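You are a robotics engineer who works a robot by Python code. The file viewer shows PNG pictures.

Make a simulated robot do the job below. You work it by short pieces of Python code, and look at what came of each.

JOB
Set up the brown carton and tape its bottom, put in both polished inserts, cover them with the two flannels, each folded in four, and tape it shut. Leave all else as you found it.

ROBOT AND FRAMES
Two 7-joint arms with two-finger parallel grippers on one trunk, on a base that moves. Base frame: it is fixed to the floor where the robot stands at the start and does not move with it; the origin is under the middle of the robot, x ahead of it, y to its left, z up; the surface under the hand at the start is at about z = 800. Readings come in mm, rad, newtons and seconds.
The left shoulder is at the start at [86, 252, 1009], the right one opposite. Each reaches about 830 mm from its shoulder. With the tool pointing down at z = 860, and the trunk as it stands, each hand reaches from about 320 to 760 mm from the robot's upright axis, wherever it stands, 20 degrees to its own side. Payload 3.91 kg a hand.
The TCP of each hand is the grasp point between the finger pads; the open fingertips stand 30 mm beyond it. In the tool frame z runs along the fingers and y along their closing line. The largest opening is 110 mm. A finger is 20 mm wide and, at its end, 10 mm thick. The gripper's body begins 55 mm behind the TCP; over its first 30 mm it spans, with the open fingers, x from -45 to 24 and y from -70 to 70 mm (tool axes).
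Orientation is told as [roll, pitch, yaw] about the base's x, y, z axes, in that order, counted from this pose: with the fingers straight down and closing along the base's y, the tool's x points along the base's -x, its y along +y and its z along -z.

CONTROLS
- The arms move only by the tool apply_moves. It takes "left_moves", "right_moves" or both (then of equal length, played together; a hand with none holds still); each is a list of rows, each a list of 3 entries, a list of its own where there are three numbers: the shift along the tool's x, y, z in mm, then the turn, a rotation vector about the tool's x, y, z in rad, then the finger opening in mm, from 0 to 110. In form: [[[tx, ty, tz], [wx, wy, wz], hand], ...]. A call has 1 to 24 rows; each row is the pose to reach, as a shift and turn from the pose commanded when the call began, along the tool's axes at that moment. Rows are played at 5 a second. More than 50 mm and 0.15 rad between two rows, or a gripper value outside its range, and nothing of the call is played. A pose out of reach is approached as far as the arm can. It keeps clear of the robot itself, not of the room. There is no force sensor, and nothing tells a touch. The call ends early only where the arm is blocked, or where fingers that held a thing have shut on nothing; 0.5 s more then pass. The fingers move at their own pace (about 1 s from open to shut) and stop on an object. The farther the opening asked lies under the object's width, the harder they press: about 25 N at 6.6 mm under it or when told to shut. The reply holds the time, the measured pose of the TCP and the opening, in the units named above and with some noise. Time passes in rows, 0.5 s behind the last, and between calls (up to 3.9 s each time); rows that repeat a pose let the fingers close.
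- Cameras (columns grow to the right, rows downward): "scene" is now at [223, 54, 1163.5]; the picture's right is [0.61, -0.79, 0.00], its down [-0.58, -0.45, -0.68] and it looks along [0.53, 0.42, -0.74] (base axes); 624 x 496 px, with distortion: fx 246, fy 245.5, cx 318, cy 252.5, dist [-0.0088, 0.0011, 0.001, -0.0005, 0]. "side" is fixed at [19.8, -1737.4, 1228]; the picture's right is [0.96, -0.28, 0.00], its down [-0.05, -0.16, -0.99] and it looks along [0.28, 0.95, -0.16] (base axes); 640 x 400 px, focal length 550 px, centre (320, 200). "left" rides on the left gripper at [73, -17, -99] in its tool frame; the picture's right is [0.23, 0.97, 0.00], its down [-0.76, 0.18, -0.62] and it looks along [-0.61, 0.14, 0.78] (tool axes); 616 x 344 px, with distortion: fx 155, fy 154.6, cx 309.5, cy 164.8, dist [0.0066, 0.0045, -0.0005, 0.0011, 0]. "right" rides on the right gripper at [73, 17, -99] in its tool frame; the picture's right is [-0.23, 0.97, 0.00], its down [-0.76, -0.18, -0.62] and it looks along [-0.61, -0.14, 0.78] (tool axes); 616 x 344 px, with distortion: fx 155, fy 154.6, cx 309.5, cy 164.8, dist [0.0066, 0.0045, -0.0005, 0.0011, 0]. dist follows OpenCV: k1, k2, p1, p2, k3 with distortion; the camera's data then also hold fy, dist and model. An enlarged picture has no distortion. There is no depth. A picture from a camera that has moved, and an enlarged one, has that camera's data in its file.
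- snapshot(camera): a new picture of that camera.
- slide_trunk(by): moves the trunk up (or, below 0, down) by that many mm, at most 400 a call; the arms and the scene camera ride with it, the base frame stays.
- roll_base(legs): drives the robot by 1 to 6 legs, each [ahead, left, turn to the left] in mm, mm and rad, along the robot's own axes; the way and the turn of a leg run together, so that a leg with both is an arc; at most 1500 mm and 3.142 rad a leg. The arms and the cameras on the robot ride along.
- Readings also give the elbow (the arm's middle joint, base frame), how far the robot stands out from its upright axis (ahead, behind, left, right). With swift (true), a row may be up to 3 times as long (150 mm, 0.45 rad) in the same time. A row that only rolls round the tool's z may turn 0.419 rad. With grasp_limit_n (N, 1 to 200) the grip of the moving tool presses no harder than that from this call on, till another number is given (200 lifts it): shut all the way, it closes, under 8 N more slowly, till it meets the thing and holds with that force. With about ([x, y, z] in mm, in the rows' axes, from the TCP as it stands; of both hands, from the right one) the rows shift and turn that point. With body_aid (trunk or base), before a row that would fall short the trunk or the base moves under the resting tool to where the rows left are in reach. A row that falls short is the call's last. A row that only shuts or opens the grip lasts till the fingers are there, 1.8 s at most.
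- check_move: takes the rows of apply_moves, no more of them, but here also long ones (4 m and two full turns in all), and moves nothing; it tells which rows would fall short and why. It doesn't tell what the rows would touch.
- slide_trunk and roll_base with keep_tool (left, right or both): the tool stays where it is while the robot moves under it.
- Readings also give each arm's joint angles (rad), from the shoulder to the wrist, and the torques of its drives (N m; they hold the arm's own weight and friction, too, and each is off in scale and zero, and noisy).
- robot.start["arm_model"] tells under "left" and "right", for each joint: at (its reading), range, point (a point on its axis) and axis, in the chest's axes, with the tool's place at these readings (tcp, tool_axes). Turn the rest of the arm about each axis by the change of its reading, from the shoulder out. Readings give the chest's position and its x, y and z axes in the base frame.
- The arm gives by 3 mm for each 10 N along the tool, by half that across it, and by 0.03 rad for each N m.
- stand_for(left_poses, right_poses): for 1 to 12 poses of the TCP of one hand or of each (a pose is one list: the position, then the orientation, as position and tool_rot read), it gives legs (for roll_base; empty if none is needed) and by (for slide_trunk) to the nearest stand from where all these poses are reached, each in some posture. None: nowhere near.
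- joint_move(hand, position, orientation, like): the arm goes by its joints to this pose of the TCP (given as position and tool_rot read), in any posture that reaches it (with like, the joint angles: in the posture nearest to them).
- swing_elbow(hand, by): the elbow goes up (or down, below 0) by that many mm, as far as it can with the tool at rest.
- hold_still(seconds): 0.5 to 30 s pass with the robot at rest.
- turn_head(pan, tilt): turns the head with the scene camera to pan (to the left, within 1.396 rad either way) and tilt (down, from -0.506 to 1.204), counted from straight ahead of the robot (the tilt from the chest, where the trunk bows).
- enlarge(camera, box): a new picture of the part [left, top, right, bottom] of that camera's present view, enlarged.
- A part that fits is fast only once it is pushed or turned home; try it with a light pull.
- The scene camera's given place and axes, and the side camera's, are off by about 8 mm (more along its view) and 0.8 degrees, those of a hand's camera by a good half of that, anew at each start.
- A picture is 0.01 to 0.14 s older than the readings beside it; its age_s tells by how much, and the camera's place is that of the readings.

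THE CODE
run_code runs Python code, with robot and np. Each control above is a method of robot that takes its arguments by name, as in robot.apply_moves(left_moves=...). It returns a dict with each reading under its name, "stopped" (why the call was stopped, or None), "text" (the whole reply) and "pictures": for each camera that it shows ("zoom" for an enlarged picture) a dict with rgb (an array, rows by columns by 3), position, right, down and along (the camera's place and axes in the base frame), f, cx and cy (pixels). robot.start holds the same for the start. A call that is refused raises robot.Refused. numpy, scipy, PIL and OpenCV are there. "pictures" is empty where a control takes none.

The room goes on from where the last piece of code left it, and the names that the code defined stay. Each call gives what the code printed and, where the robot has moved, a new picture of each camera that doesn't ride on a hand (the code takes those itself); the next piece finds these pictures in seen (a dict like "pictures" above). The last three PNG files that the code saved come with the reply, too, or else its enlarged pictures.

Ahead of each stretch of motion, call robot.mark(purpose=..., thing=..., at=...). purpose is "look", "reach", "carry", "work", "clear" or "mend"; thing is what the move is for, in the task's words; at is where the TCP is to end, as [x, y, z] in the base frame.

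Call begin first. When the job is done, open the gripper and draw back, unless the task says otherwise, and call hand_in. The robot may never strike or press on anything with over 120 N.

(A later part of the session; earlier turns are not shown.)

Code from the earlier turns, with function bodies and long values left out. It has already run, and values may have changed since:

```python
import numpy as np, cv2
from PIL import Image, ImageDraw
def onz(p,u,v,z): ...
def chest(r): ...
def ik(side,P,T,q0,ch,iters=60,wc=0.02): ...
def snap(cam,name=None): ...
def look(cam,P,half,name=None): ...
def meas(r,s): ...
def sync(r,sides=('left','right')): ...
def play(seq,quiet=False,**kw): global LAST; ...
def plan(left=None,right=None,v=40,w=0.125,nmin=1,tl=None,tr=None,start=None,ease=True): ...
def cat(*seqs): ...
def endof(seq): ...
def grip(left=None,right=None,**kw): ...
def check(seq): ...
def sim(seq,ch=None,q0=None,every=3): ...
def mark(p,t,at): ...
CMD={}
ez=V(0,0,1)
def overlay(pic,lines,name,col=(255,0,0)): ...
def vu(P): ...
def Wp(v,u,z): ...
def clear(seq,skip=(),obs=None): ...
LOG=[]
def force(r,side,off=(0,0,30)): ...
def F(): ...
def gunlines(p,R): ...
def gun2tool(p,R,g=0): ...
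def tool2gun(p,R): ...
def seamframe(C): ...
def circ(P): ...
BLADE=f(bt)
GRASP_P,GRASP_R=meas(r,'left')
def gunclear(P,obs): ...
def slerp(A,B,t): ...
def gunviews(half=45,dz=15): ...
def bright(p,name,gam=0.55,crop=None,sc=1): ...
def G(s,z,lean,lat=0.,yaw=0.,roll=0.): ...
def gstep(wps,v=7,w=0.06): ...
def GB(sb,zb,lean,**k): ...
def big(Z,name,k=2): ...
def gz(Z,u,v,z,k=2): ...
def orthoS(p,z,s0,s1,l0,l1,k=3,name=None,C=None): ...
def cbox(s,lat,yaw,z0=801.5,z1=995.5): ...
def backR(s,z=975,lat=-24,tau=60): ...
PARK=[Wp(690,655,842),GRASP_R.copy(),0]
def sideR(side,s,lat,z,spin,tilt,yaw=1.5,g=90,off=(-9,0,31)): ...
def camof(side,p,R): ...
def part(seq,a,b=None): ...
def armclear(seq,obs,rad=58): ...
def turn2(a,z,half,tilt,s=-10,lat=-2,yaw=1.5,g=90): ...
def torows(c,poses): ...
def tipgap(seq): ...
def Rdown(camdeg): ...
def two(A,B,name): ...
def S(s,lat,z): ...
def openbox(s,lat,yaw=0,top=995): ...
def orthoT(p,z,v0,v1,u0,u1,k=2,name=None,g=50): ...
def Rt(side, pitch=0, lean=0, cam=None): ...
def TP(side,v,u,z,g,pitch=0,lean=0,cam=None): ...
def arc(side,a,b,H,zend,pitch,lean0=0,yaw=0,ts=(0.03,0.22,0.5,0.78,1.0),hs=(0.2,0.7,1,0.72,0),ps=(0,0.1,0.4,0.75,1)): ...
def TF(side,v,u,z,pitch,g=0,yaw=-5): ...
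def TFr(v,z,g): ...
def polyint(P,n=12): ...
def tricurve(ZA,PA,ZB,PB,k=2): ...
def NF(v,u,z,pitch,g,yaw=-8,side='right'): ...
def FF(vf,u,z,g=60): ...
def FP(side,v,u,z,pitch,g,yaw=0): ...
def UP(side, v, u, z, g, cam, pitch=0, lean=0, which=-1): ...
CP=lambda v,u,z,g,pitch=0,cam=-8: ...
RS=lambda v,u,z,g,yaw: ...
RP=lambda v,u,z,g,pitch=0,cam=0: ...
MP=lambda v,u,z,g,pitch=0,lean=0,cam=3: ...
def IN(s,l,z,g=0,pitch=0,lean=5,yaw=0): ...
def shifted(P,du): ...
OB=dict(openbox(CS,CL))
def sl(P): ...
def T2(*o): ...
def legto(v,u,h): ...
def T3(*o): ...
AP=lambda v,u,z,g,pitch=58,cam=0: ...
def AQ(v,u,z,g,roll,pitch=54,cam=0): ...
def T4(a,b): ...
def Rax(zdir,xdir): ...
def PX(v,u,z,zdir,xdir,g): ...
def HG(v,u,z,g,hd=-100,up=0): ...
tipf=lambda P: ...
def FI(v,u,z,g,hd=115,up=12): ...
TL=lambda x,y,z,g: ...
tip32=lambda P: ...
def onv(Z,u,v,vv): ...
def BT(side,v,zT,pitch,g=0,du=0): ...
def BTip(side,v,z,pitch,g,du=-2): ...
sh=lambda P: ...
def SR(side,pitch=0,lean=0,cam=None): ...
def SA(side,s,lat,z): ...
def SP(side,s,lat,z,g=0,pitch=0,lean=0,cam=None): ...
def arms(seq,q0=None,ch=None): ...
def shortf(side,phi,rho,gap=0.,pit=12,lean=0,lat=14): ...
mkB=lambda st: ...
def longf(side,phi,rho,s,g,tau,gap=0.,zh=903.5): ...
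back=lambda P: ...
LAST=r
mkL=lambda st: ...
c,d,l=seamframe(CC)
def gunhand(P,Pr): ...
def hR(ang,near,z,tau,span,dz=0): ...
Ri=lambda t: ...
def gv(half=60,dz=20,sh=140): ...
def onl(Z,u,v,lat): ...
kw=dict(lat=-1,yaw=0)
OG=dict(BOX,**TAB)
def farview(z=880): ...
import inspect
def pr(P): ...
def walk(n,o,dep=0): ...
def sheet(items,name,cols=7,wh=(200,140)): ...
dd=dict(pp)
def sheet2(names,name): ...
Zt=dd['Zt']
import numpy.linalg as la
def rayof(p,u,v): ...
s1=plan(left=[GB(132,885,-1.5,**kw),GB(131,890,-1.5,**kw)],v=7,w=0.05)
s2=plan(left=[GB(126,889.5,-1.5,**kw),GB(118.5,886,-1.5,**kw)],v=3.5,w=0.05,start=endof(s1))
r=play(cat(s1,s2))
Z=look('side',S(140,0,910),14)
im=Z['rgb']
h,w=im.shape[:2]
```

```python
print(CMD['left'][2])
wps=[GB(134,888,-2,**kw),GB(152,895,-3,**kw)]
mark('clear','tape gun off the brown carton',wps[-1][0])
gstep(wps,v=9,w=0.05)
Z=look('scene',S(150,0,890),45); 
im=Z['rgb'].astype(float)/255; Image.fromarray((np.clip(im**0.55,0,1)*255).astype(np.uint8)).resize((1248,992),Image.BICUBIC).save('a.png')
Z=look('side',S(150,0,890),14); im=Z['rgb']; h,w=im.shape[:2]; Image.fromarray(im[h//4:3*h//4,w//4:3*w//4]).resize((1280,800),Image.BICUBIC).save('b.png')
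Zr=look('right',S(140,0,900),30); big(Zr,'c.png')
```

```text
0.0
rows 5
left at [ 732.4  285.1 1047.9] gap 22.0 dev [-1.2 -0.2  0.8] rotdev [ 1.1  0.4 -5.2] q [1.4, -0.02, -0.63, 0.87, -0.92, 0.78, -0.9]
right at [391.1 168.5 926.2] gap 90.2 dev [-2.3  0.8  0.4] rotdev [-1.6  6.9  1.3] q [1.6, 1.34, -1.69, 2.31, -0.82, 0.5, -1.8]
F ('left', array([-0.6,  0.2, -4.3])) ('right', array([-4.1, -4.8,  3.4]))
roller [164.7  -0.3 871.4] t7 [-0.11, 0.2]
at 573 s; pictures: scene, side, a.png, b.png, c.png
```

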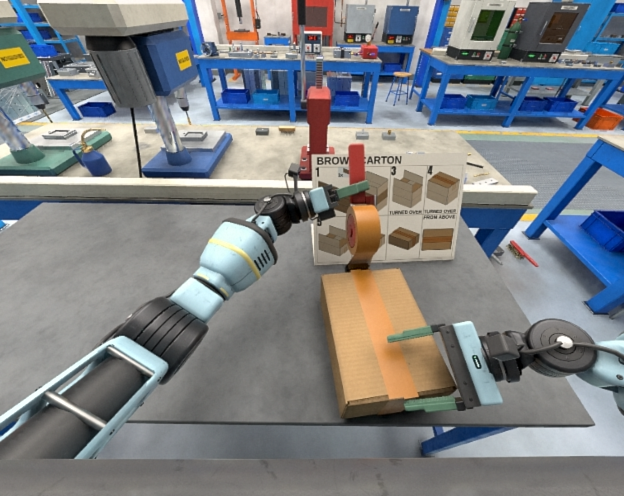

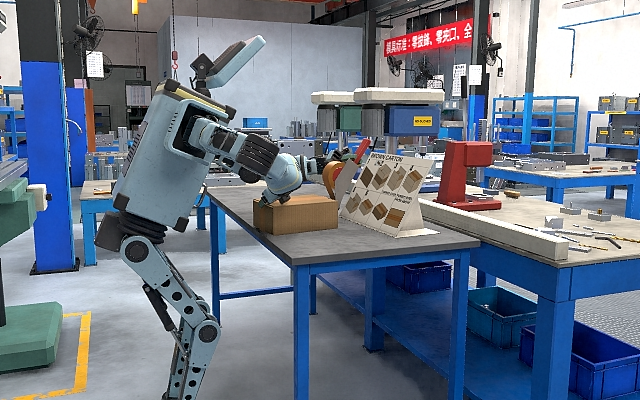

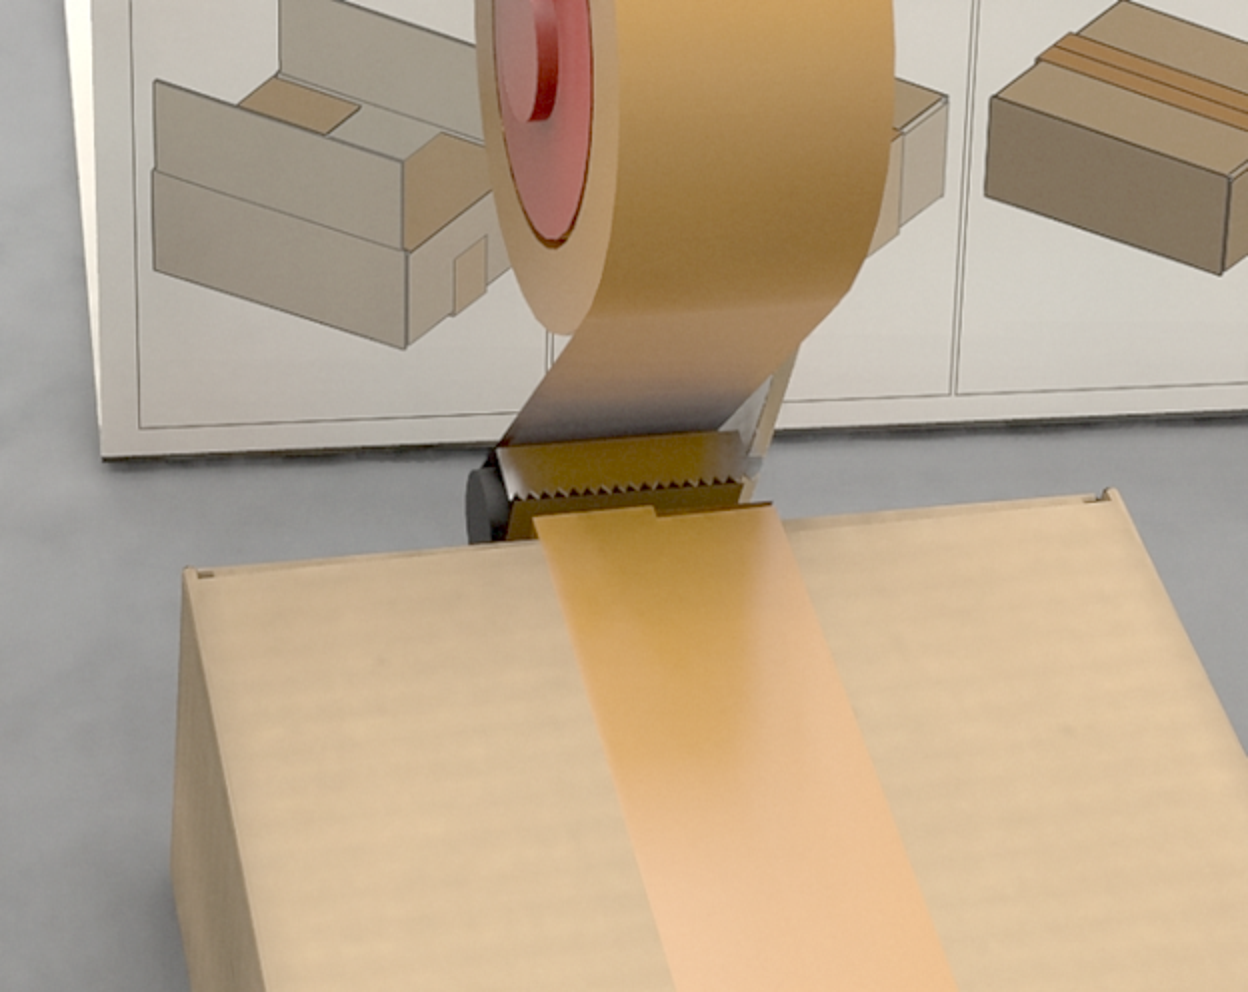

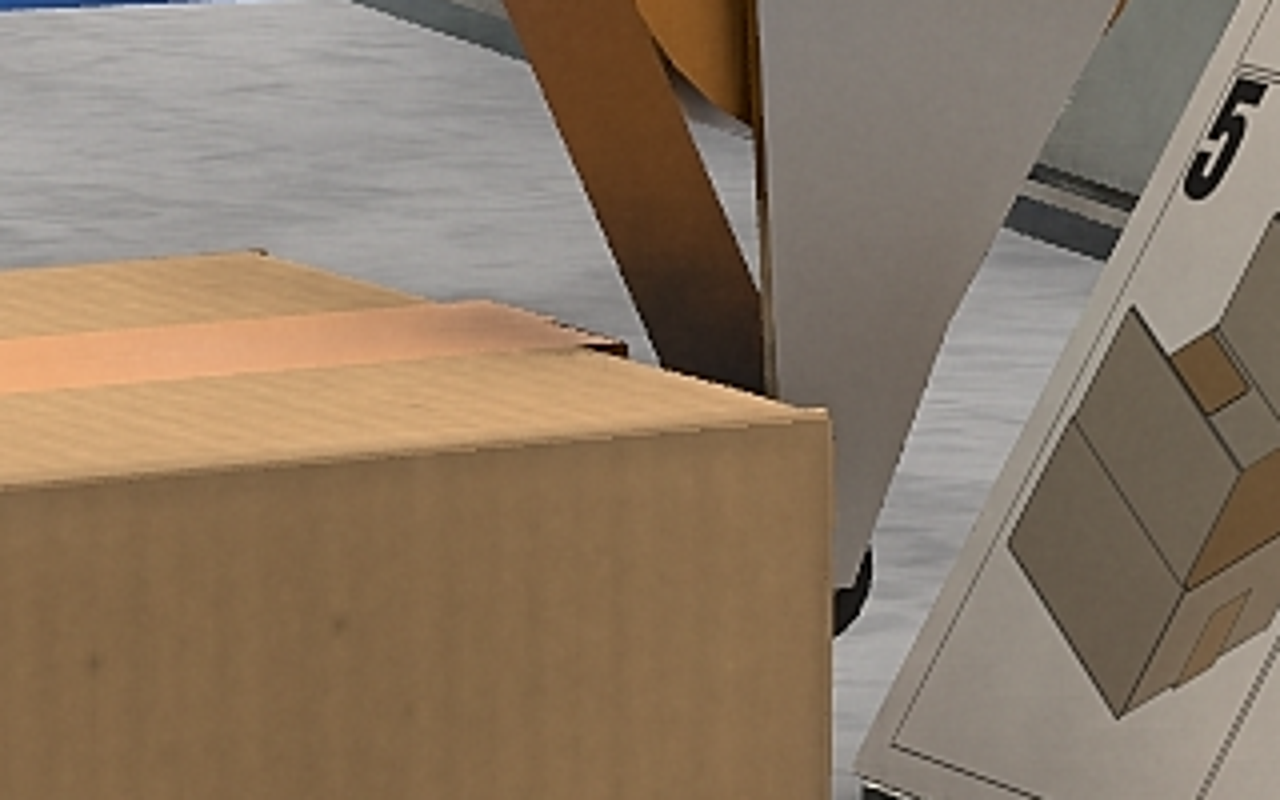

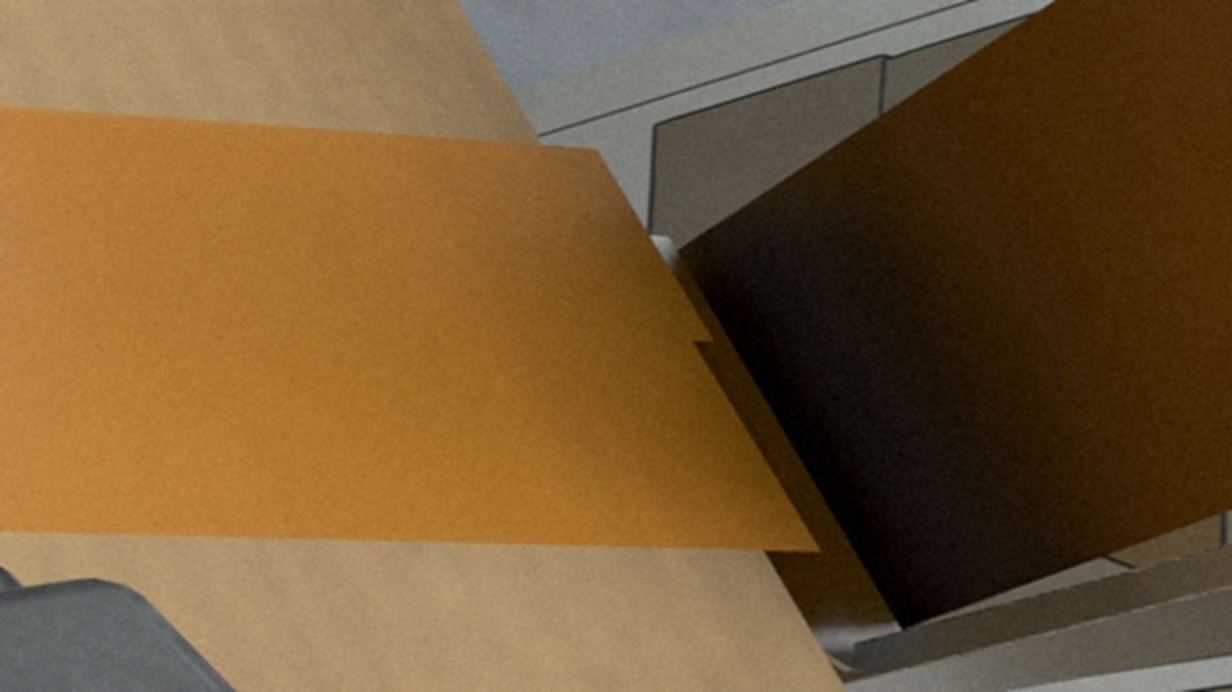

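```python
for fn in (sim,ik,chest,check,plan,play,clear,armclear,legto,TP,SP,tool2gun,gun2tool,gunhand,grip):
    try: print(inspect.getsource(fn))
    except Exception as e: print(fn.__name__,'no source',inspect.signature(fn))
print(GRASP_P,np.round(GRASP_R,3),vu(GRASP_P)); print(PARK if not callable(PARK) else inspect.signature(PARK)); print({k:v for k,v in LAST.items() if k not in('text','pictures')})
print(LOG[15]); print(OB.keys())
```

```text
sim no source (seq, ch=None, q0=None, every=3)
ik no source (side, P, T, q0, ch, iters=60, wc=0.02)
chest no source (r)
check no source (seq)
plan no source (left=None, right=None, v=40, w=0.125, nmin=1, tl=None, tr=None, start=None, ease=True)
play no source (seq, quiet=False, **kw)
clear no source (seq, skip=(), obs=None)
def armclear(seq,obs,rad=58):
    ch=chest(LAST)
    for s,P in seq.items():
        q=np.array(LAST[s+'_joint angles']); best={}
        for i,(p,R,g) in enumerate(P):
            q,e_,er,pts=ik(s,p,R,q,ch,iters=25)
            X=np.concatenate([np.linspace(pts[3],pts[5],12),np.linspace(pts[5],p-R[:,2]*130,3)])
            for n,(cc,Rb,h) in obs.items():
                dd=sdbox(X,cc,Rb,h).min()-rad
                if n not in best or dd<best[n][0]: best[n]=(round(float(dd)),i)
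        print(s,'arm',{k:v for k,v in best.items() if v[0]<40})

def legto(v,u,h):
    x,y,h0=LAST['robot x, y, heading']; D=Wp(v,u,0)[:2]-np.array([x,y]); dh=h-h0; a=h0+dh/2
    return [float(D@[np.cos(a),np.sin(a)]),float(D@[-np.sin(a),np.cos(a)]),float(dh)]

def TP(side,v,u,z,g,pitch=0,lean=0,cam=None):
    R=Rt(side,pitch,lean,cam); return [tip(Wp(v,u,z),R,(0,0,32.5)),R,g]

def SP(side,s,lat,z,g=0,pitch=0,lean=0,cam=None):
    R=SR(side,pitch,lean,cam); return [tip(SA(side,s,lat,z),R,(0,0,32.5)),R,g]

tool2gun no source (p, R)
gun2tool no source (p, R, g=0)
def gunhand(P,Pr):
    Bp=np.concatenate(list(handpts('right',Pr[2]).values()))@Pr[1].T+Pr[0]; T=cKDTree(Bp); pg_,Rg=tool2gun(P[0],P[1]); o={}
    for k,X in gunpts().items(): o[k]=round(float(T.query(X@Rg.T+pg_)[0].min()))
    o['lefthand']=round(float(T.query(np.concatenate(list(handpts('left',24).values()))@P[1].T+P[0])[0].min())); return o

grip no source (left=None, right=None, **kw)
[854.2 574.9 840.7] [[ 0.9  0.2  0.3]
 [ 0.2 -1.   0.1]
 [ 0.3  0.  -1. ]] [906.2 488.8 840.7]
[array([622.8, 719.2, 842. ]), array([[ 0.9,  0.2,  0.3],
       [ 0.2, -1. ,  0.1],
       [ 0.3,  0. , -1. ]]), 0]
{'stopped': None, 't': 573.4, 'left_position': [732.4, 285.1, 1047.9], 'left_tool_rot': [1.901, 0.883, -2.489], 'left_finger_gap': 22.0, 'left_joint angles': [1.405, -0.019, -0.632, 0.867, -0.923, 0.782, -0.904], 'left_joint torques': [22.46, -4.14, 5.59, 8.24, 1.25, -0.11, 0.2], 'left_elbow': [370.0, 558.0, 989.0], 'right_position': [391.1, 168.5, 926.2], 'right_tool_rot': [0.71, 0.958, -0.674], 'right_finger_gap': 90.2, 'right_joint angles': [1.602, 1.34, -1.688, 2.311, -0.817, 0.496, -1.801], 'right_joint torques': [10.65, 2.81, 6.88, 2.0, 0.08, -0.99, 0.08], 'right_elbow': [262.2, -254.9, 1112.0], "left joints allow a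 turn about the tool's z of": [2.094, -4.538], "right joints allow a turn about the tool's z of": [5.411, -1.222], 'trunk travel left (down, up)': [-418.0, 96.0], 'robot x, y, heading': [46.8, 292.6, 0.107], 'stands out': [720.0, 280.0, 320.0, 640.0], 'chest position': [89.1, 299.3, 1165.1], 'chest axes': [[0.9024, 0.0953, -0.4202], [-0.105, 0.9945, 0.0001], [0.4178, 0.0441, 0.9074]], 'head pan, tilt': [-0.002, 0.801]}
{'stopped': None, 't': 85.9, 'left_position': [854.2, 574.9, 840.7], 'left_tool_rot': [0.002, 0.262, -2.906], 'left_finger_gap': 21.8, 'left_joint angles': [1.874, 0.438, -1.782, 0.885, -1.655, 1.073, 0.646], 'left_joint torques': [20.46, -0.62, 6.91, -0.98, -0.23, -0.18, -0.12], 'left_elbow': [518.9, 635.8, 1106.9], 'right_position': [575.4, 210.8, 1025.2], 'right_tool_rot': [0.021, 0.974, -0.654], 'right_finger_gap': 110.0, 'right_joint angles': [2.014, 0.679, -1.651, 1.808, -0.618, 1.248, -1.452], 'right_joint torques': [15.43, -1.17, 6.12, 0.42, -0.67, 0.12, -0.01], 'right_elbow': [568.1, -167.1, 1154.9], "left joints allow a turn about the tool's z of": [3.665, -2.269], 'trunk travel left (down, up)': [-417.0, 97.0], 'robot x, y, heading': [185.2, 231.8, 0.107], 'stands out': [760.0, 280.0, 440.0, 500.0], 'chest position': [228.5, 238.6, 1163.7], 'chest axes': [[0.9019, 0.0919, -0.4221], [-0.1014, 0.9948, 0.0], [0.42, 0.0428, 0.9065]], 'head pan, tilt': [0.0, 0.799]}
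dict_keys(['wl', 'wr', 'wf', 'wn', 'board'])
at 573 s; pictures: none, as the robot has not moved
```

```python
import copy
def shifted(r,dv,du=0):
    r2=dict(r); D=(Wp(dv,du,0)-Wp(0,0,0)); r2['chest position']=list(np.array(r['chest position'])+D); return r2
q=np.array(LOG[15]['left_joint angles'])
for dv in (0,60,90,120,135):
    qq,e_,er,pts=ik('left',GRASP_P,GRASP_R,q,chest(shifted(LAST,dv)))
    print(dv,np.round(qq,2),round(float(e_),1),round(float(er),3),'sh-wr',round(float(np.linalg.norm(pts[5]-pts[1]))))
print(robot.stand_for(left_poses=[list(GRASP_P)+LOG[15]['left_tool_rot']])['text'])
# in-grip check
Z=look('left',meas(LAST,'left')[0],40)
Zl=snap('left'); 
I_=Image.new('RGB',(1232,700)); I_.paste(Image.fromarray(dd['Zg0']['rgb']),(0,0)); I_.paste(Image.fromarray(dd['Zg1']['rgb']),(616,0)); I_.paste(Image.fromarray(Z['rgb']),(0,350)); I_.paste(Image.fromarray(Zl['rgb']),(616,350)); I_.save('c.png')
gp_,gR_=tool2gun(*meas(LAST,'left'))
Zb=look('side',gp_+ez*100,60); overlay(Zb,gunlines(gp_,gR_),'a.png'); Image.open('a.png').resize((1280,800),Image.BICUBIC).save('a.png')
Zs=look('scene',gp_+ez*100,150); overlay(Zs,gunlines(gp_,gR_),'b.png'); Image.open('b.png').resize((1248,994),Image.BICUBIC).save('b.png')
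```

```text
0 [ 1.4  0.1 -0.5  0.9 -2.8  1.2  0.4] 87.5 0.296 sh-wr 604
60 [ 1.8  0.2 -1.5  0.6 -1.9  1.1  0.6] 29.5 0.117 sh-wr 630
90 [ 1.8  0.  -1.6  0.3 -1.7  1.1  0.4] 4.5 0.019 sh-wr 642
120 [ 1.9  0.2 -1.8  0.7 -1.7  1.1  0.7] 0.0 0.0 sh-wr 620
135 [ 1.9  0.3 -1.8  0.9 -1.7  1.1  0.8] 0.0 0.0 sh-wr 606
legs: [[150.0, 0.0, 0.0], [0.0, 0.0, -0.262]]
by: -100.0
at 573 s; pictures: scene, side, c.png, a.png, b.png
```

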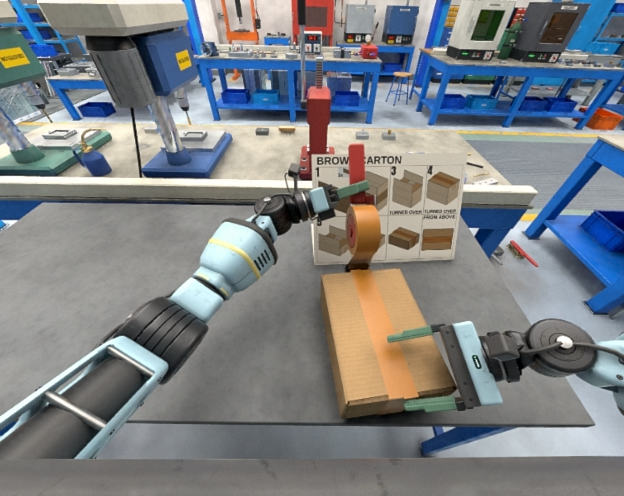

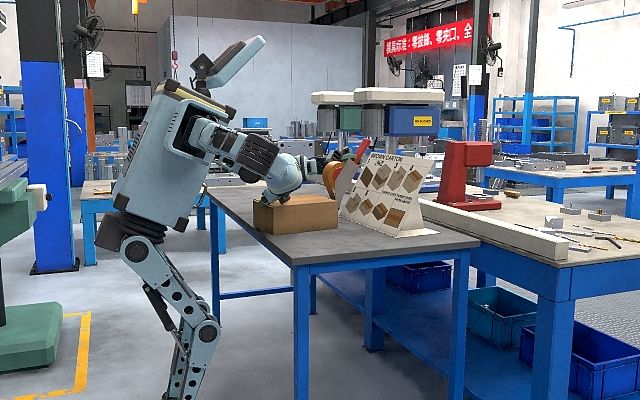

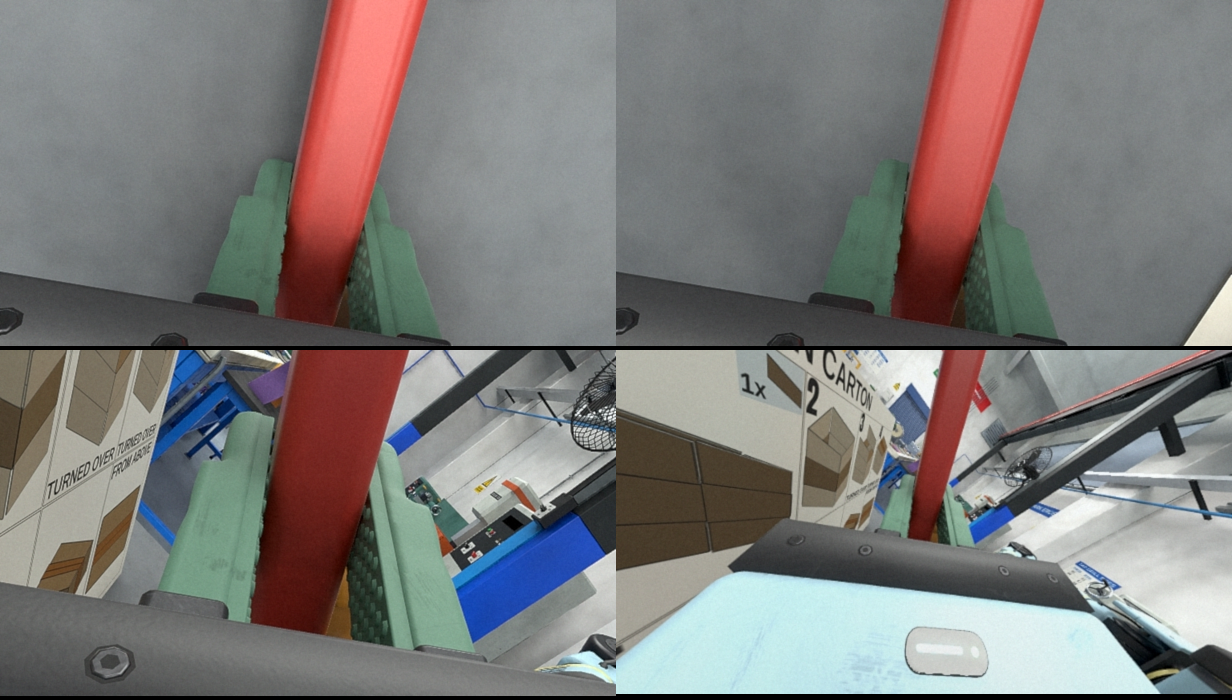

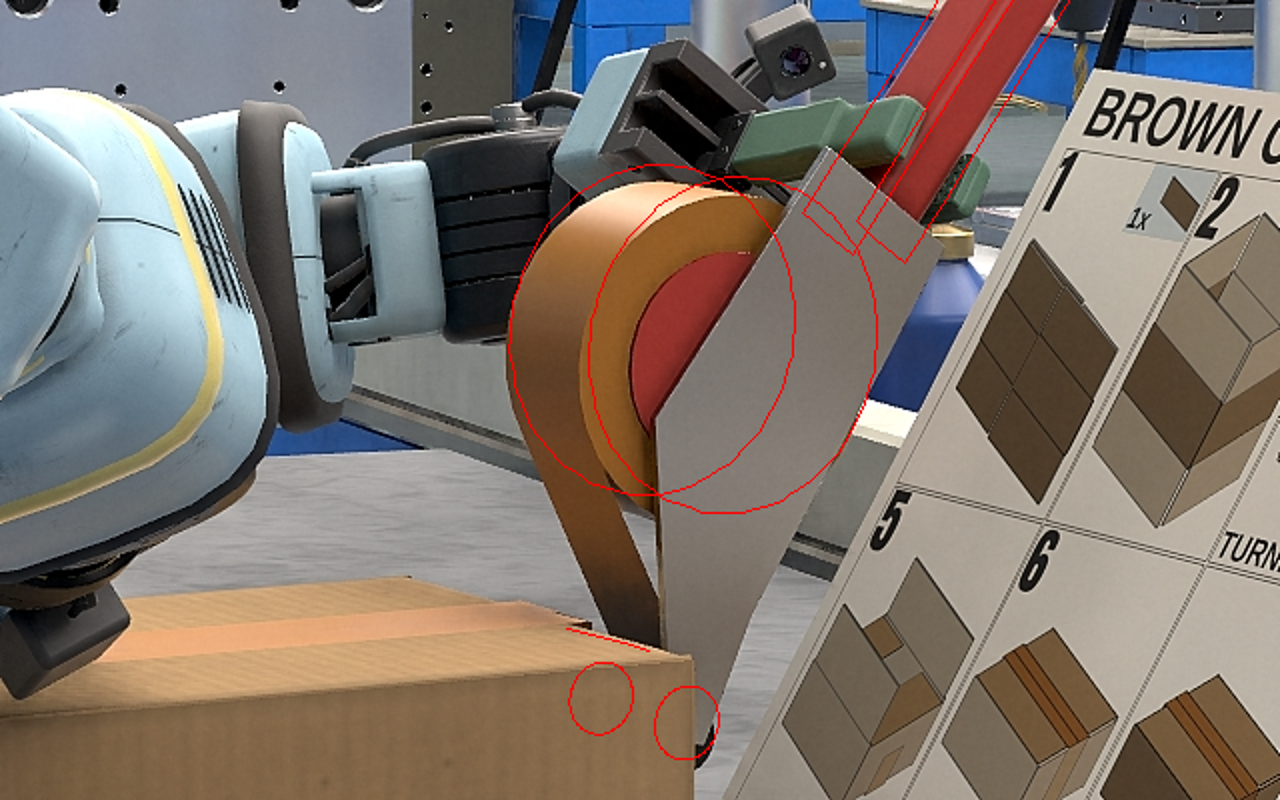

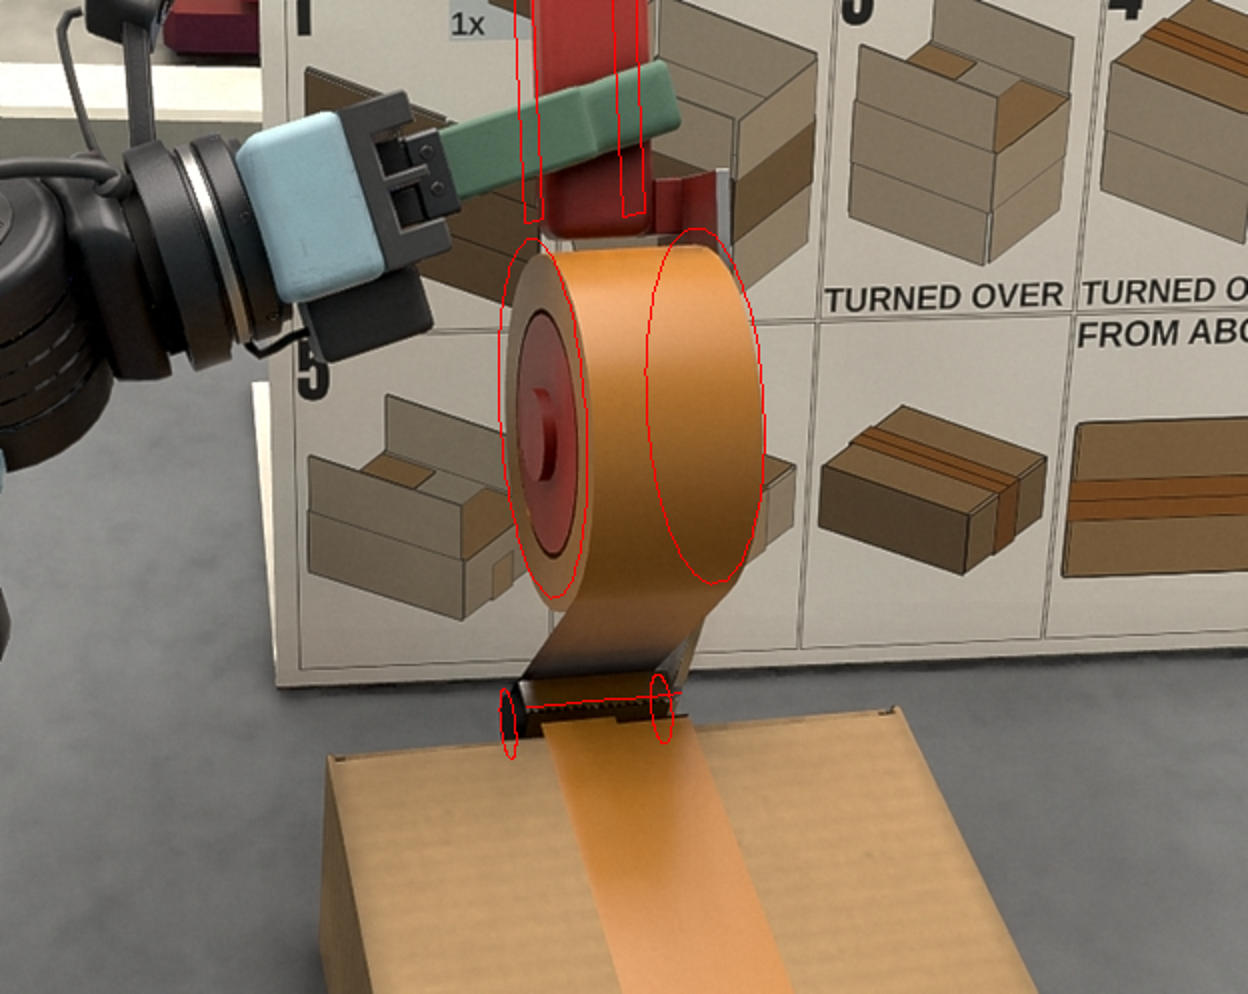

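```python
Lw=[G(166,935,-5,lat=25),G(125,960,-12,lat=170),[Wp(745,489,985),GRASP_R,0]]
Rw=[backR(-144,915,-20,60),backR(-146,975,-90,60),backR(-110,1020,-250,55)]
seq=plan(left=Lw,right=Rw,v=38,w=0.125)
print(len(seq['left']))
clear(seq,obs=OG); gunclear(seq['left'],OG); armclear(seq,OG,58); arms(seq); print(sim(seq)); check(part(seq,0,24) if len(seq['left'])>24 else seq)
print(vu(Rw[-1][0]))
```

```text
23
left {}
right {'box/f': (4, 0), 'box/body': (14, 0)}
hand-hand 266 0
gun {'box/roller': (20.4, 0), 'box/blade': (20.7, 0)}
left arm {}
right arm {}
arm-arm (271, 0, 'fore', 'hand')
left 0 p [ 732.  290. 1069.] err 0 0.00 [1.43, 0.01, -0.66, 0.92, -0.91, 0.75, -0.86] elbow [373. 568. 995.] wrist [ 660.  461. 1029.]
left 3 p [ 687.  352. 1134.] err 0 0.00 [1.42, 0.28, -0.73, 1.32, -0.9, 0.65, -0.65] elbow [355. 654. 996.] wrist [ 618.  525. 1092.]
left 6 p [ 625.  441. 1149.] err 0 0.00 [1.31, 0.56, -0.64, 1.62, -0.84, 0.67, -0.62] elbow [302. 737. 987.] wrist [ 559.  614. 1106.]
left 9 p [ 630.  512. 1128.] err 0 0.00 [1.44, 0.84, -0.82, 1.69, -0.99, 0.61, -0.32] elbow [ 268.  805. 1046.] wrist [ 533.  675. 1138.]
left 12 p [ 640.  537. 1099.] err 0 0.00 [1.7, 0.94, -1.12, 1.73, -1.35, 0.64, 0.2] elbow [ 265.  825. 1104.] wrist [ 525.  671. 1168.]
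left 15 p [ 653.  549. 1068.] err 0 0.00 [1.86, 0.87, -1.27, 1.69, -1.65, 0.89, 0.59] elbow [ 289.  812. 1131.] wrist [ 540.  643. 1189.]
left 18 p [ 669.  557. 1033.] err 0 0.00 [1.95, 0.72, -1.37, 1.54, -1.77, 1.18, 0.79] elbow [ 328.  776. 1147.] wrist [ 577.  601. 1194.]
left 21 p [690. 559. 991.] err 0 0.00 [2.0, 0.49, -1.51, 1.24, -1.79, 1.41, 0.87] elbow [ 373.  714. 1157.] wrist [ 636.  554. 1173.]
left 22 p [694. 559. 985.] err 0 0.00 [2.0, 0.45, -1.53, 1.18, -1.78, 1.43, 0.87] elbow [ 379.  703. 1158.] wrist [ 646.  548. 1169.]
right 0 p [392. 165. 932.] err 0 0.00 [1.56, 1.36, -1.63, 2.32, -0.83, 0.51, -1.78] elbow [ 256. -257. 1112.] wrist [ 406.   -5. 1015.]
right 3 p [389. 146. 966.] err 0 0.00 [1.5, 1.45, -1.45, 2.36, -0.79, 0.61, -1.75] elbow [ 229. -268. 1126.] wrist [ 403.  -25. 1049.]
right 6 p [395. 114. 996.] err 0 0.00 [1.46, 1.55, -1.31, 2.34, -0.66, 0.74, -1.8] elbow [ 202. -276. 1145.] wrist [ 409.  -56. 1079.]
right 9 p [ 416.   49. 1033.] err 0 0.00 [1.46, 1.67, -1.2, 2.2, -0.5, 0.98, -1.9] elbow [ 170. -281. 1169.] wrist [ 429. -121. 1117.]
right 12 p [ 431.   16. 1046.] err 0 0.00 [1.45, 1.69, -1.14, 2.1, -0.47, 1.1, -1.92] elbow [ 165. -282. 1174.] wrist [ 443. -153. 1133.]
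right 15 p [ 444.  -10. 1054.] err 0 0.00 [1.43, 1.69, -1.09, 2.01, -0.47, 1.18, -1.93] elbow [ 166. -281. 1175.] wrist [ 455. -177. 1143.]
right 18 p [ 458.  -33. 1059.] err 0 0.00 [1.41, 1.67, -1.04, 1.92, -0.47, 1.26, -1.94] elbow [ 170. -281. 1174.] wrist [ 467. -199. 1151.]
right 21 p [ 472.  -56. 1061.] err 0 0.00 [1.39, 1.65, -1.0, 1.83, -0.49, 1.33, -1.94] elbow [ 177. -280. 1171.] wrist [ 479. -221. 1156.]
right 22 p [ 474.  -60. 1062.] err 0 0.00 [1.39, 1.65, -0.99, 1.81, -0.5, 1.34, -1.95] elbow [ 178. -280. 1170.] wrist [ 481. -224. 1157.]
{'left': array([ 2. ,  0.5, -1.5,  1.2, -1.8,  1.4,  0.9]), 'right': array([ 1.4,  1.6, -1. ,  1.8, -0.5,  1.3, -1.9])}
left 23 every row is in reach
right 23 every row is in reach
[ 466.3 -105.7 1061.6]
at 573 s; pictures: scene, side
```

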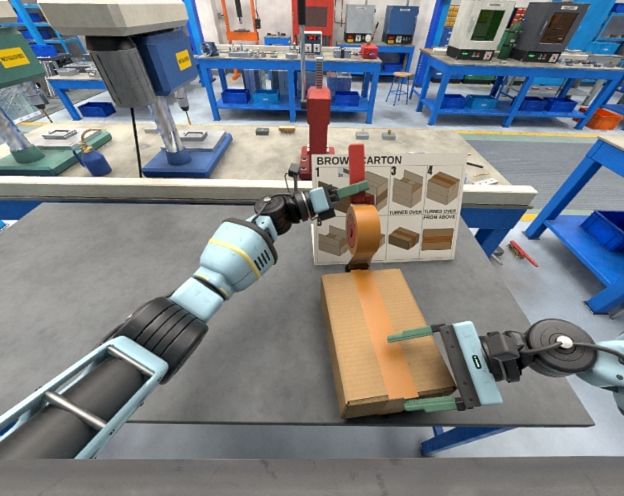

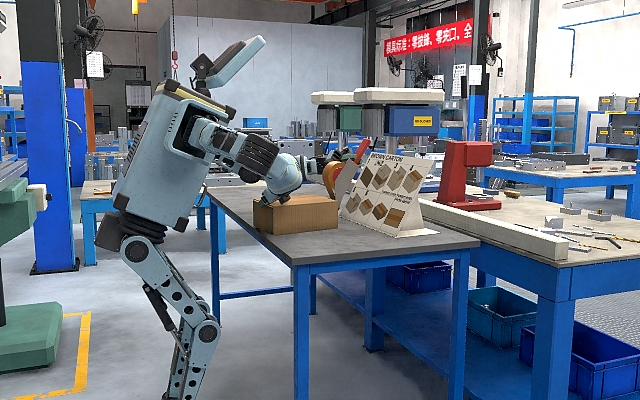

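```python
mark('carry','tape gun back to its place',GRASP_P)
r=play(seq); F()
Zl=snap('left'); Image.fromarray(Zl['rgb']).resize((1232,688),Image.BICUBIC).save('a.png')
print(sl(np.array(Zl['position'])))
try:
    Z=look('left',S(135,0,860),45); big(Z,'b.png')
except Exception as e: print(e)
Z=look('scene',S(0,0,880),200); big(Z,'c.png')
```

```text
rows 23
left at [693.5 559.1 985.2] gap 22.0 dev [-0.2 -0.3  0.2] rotdev [ 0.5 -1.9 -2. ] q [1.91, 0.44, -1.36, 1.19, -1.91, 1.52, 0.84]
right at [ 473.2  -58.7 1061.4] gap 89.5 dev [-1.1  1.  -0.2] rotdev [-1.1 -0.7  3.8] q [1.76, 1.64, -1.34, 1.82, -0.52, 1.35, -1.92]
F ('left', array([ 1.6, -0.2, -5.3])) ('right', array([-0.1, -2.2,  1.3]))
[ 327.8  296.2 1097.5]
at 579 s; pictures: scene, side, a.png, b.png, c.png
```

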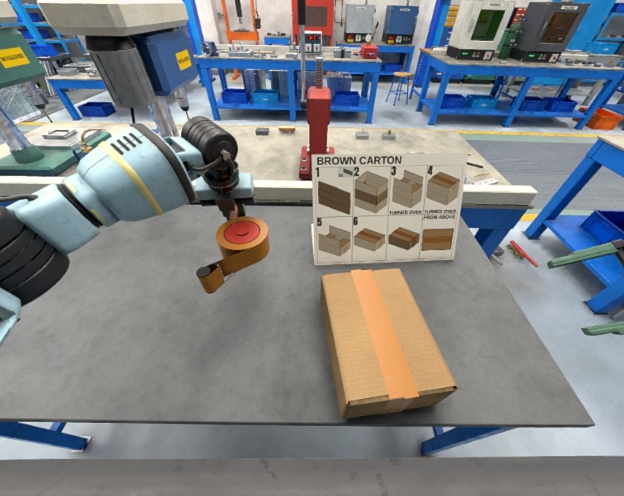

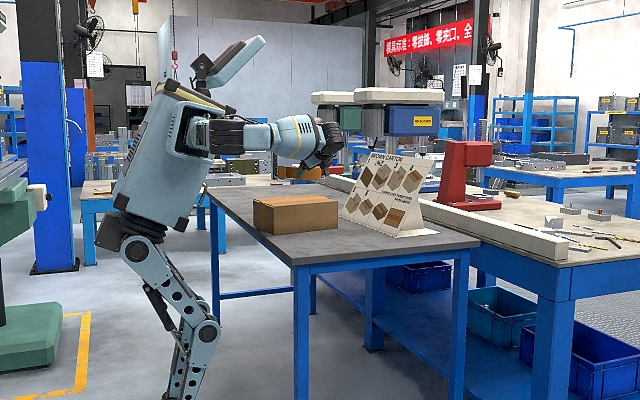

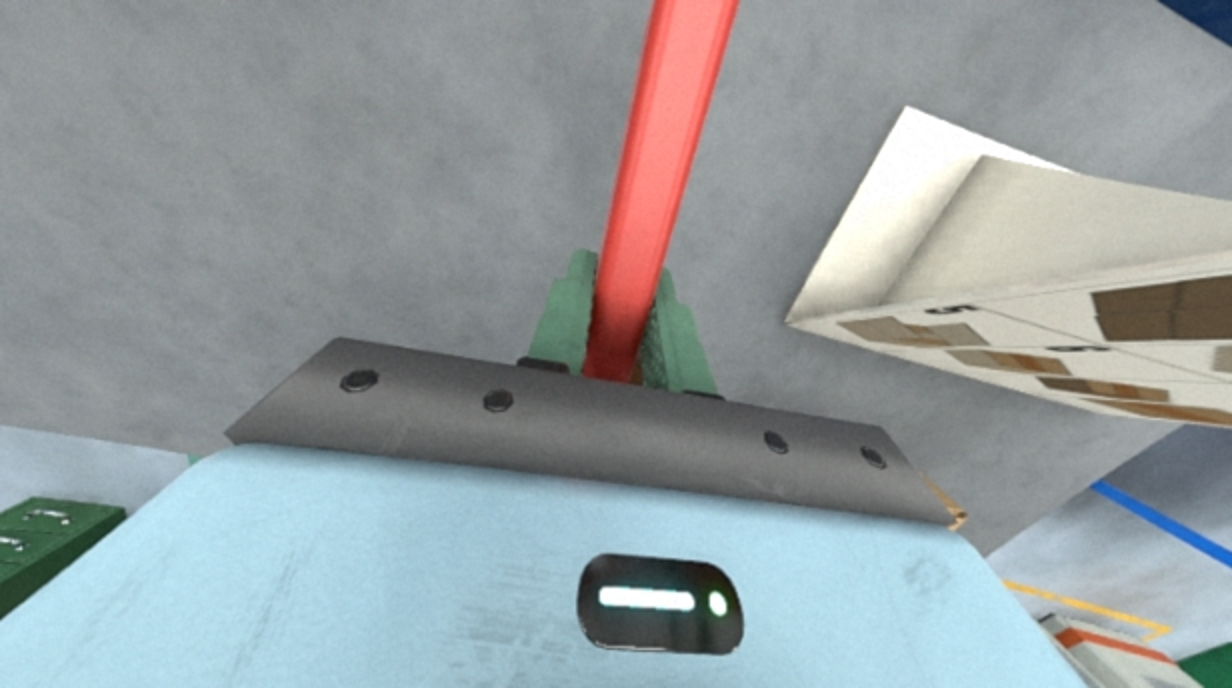

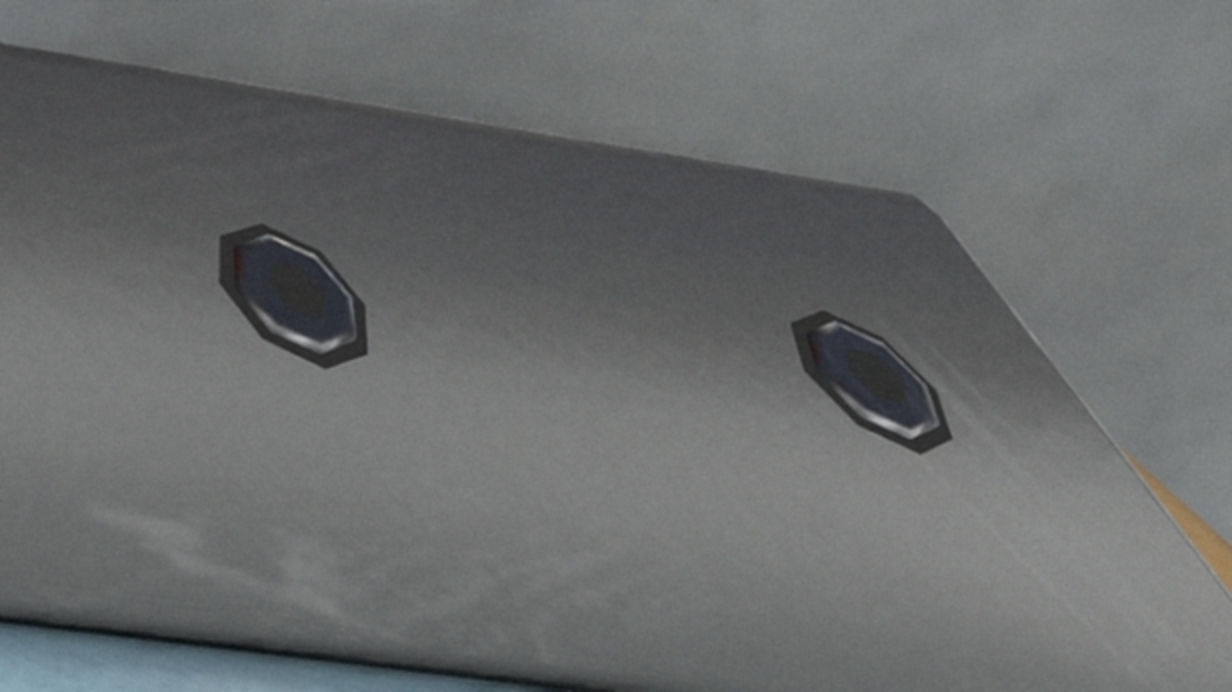

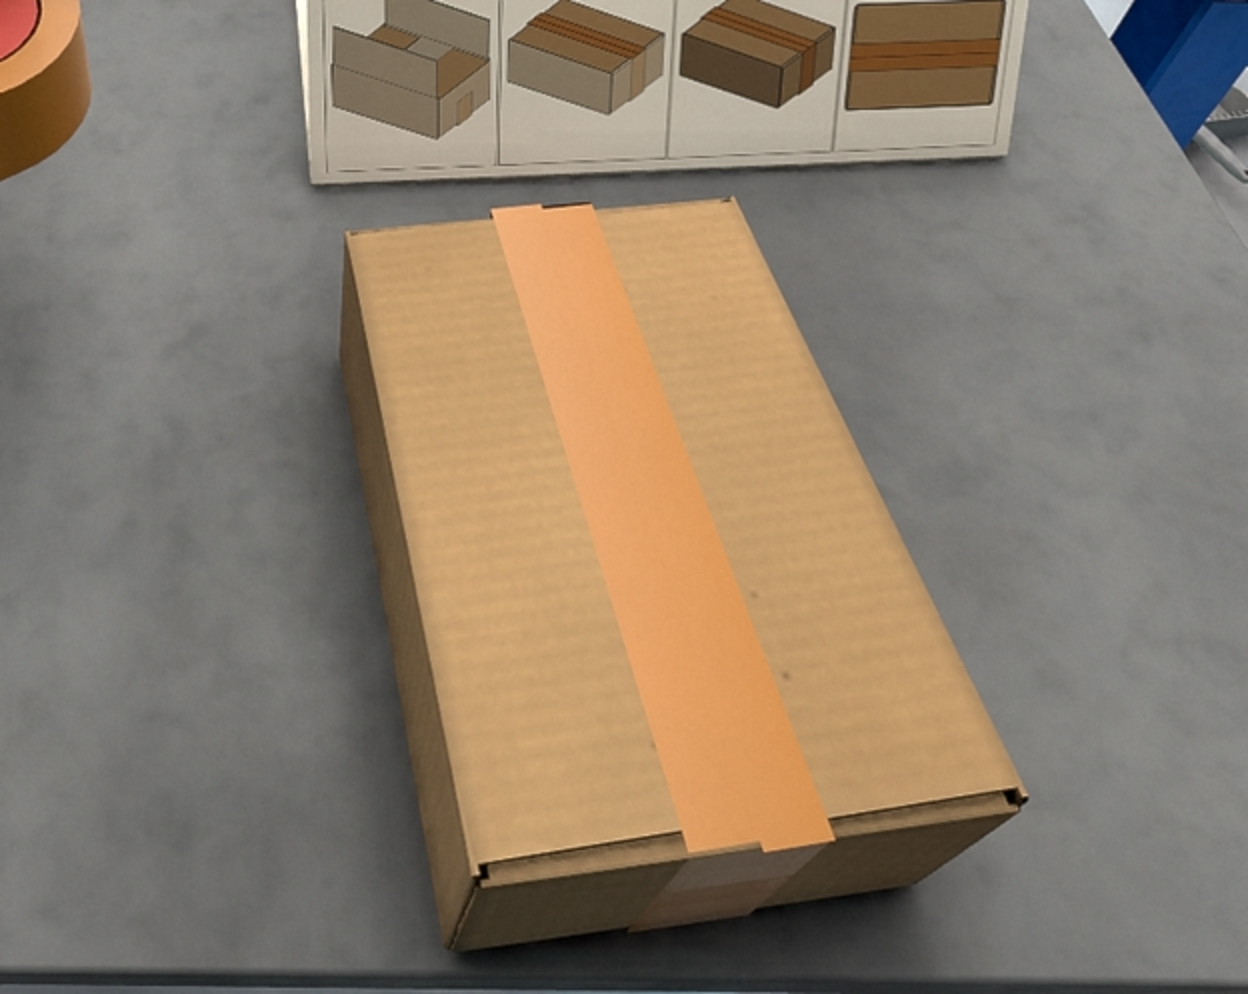

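```python
mark('carry','tape gun back to its place',GRASP_P)
r=robot.roll_base(legs=[[135,0,0]]); LAST=r; sync(r)
print(r['stopped'],r['robot x, y, heading'],r['left_position'],r['left_finger_gap'])
UPG=[GRASP_P+ez*18,GRASP_R,0]; DN=[GRASP_P+ez*2.5,GRASP_R,0]
s1=plan(left=[[GRASP_P+ez*60,GRASP_R,0],UPG],v=30); s1['right']=[CMD['right']]*len(s1['left'])
clear(s1,obs=OG); gunclear(s1['left'],OG); armclear(s1,OG,58); check(s1)
gp_,gR_=tool2gun(GRASP_P,GRASP_R)
Zs=snap('scene'); Z=look('scene',GRASP_P-Wp(90,0,0)+Wp(0,0,0),220); overlay(Z,gunlines(gp_,gR_),'a.png'); Image.open('a.png').resize((1248,994),Image.BICUBIC).save('a.png')
Zl=snap('left'); Image.fromarray(Zl['rgb']).resize((1232,688),Image.BICUBIC).save('b.png')
```

```text
None [185.0, 307.0, 0.107] [827.0, 573.4, 985.4] 22.0
left {'table/f': (26, 5)}
right {}
hand-hand 517 0
gun {'table/roller': (24.9, 5), 'table/roll': (21.9, 5), 'table/blade': (25.0, 5)}
left arm {}
right arm {}
left 6 every row is in reach
right 6 every row is in reach
at 581 s; pictures: scene, side, a.png, b.png
```

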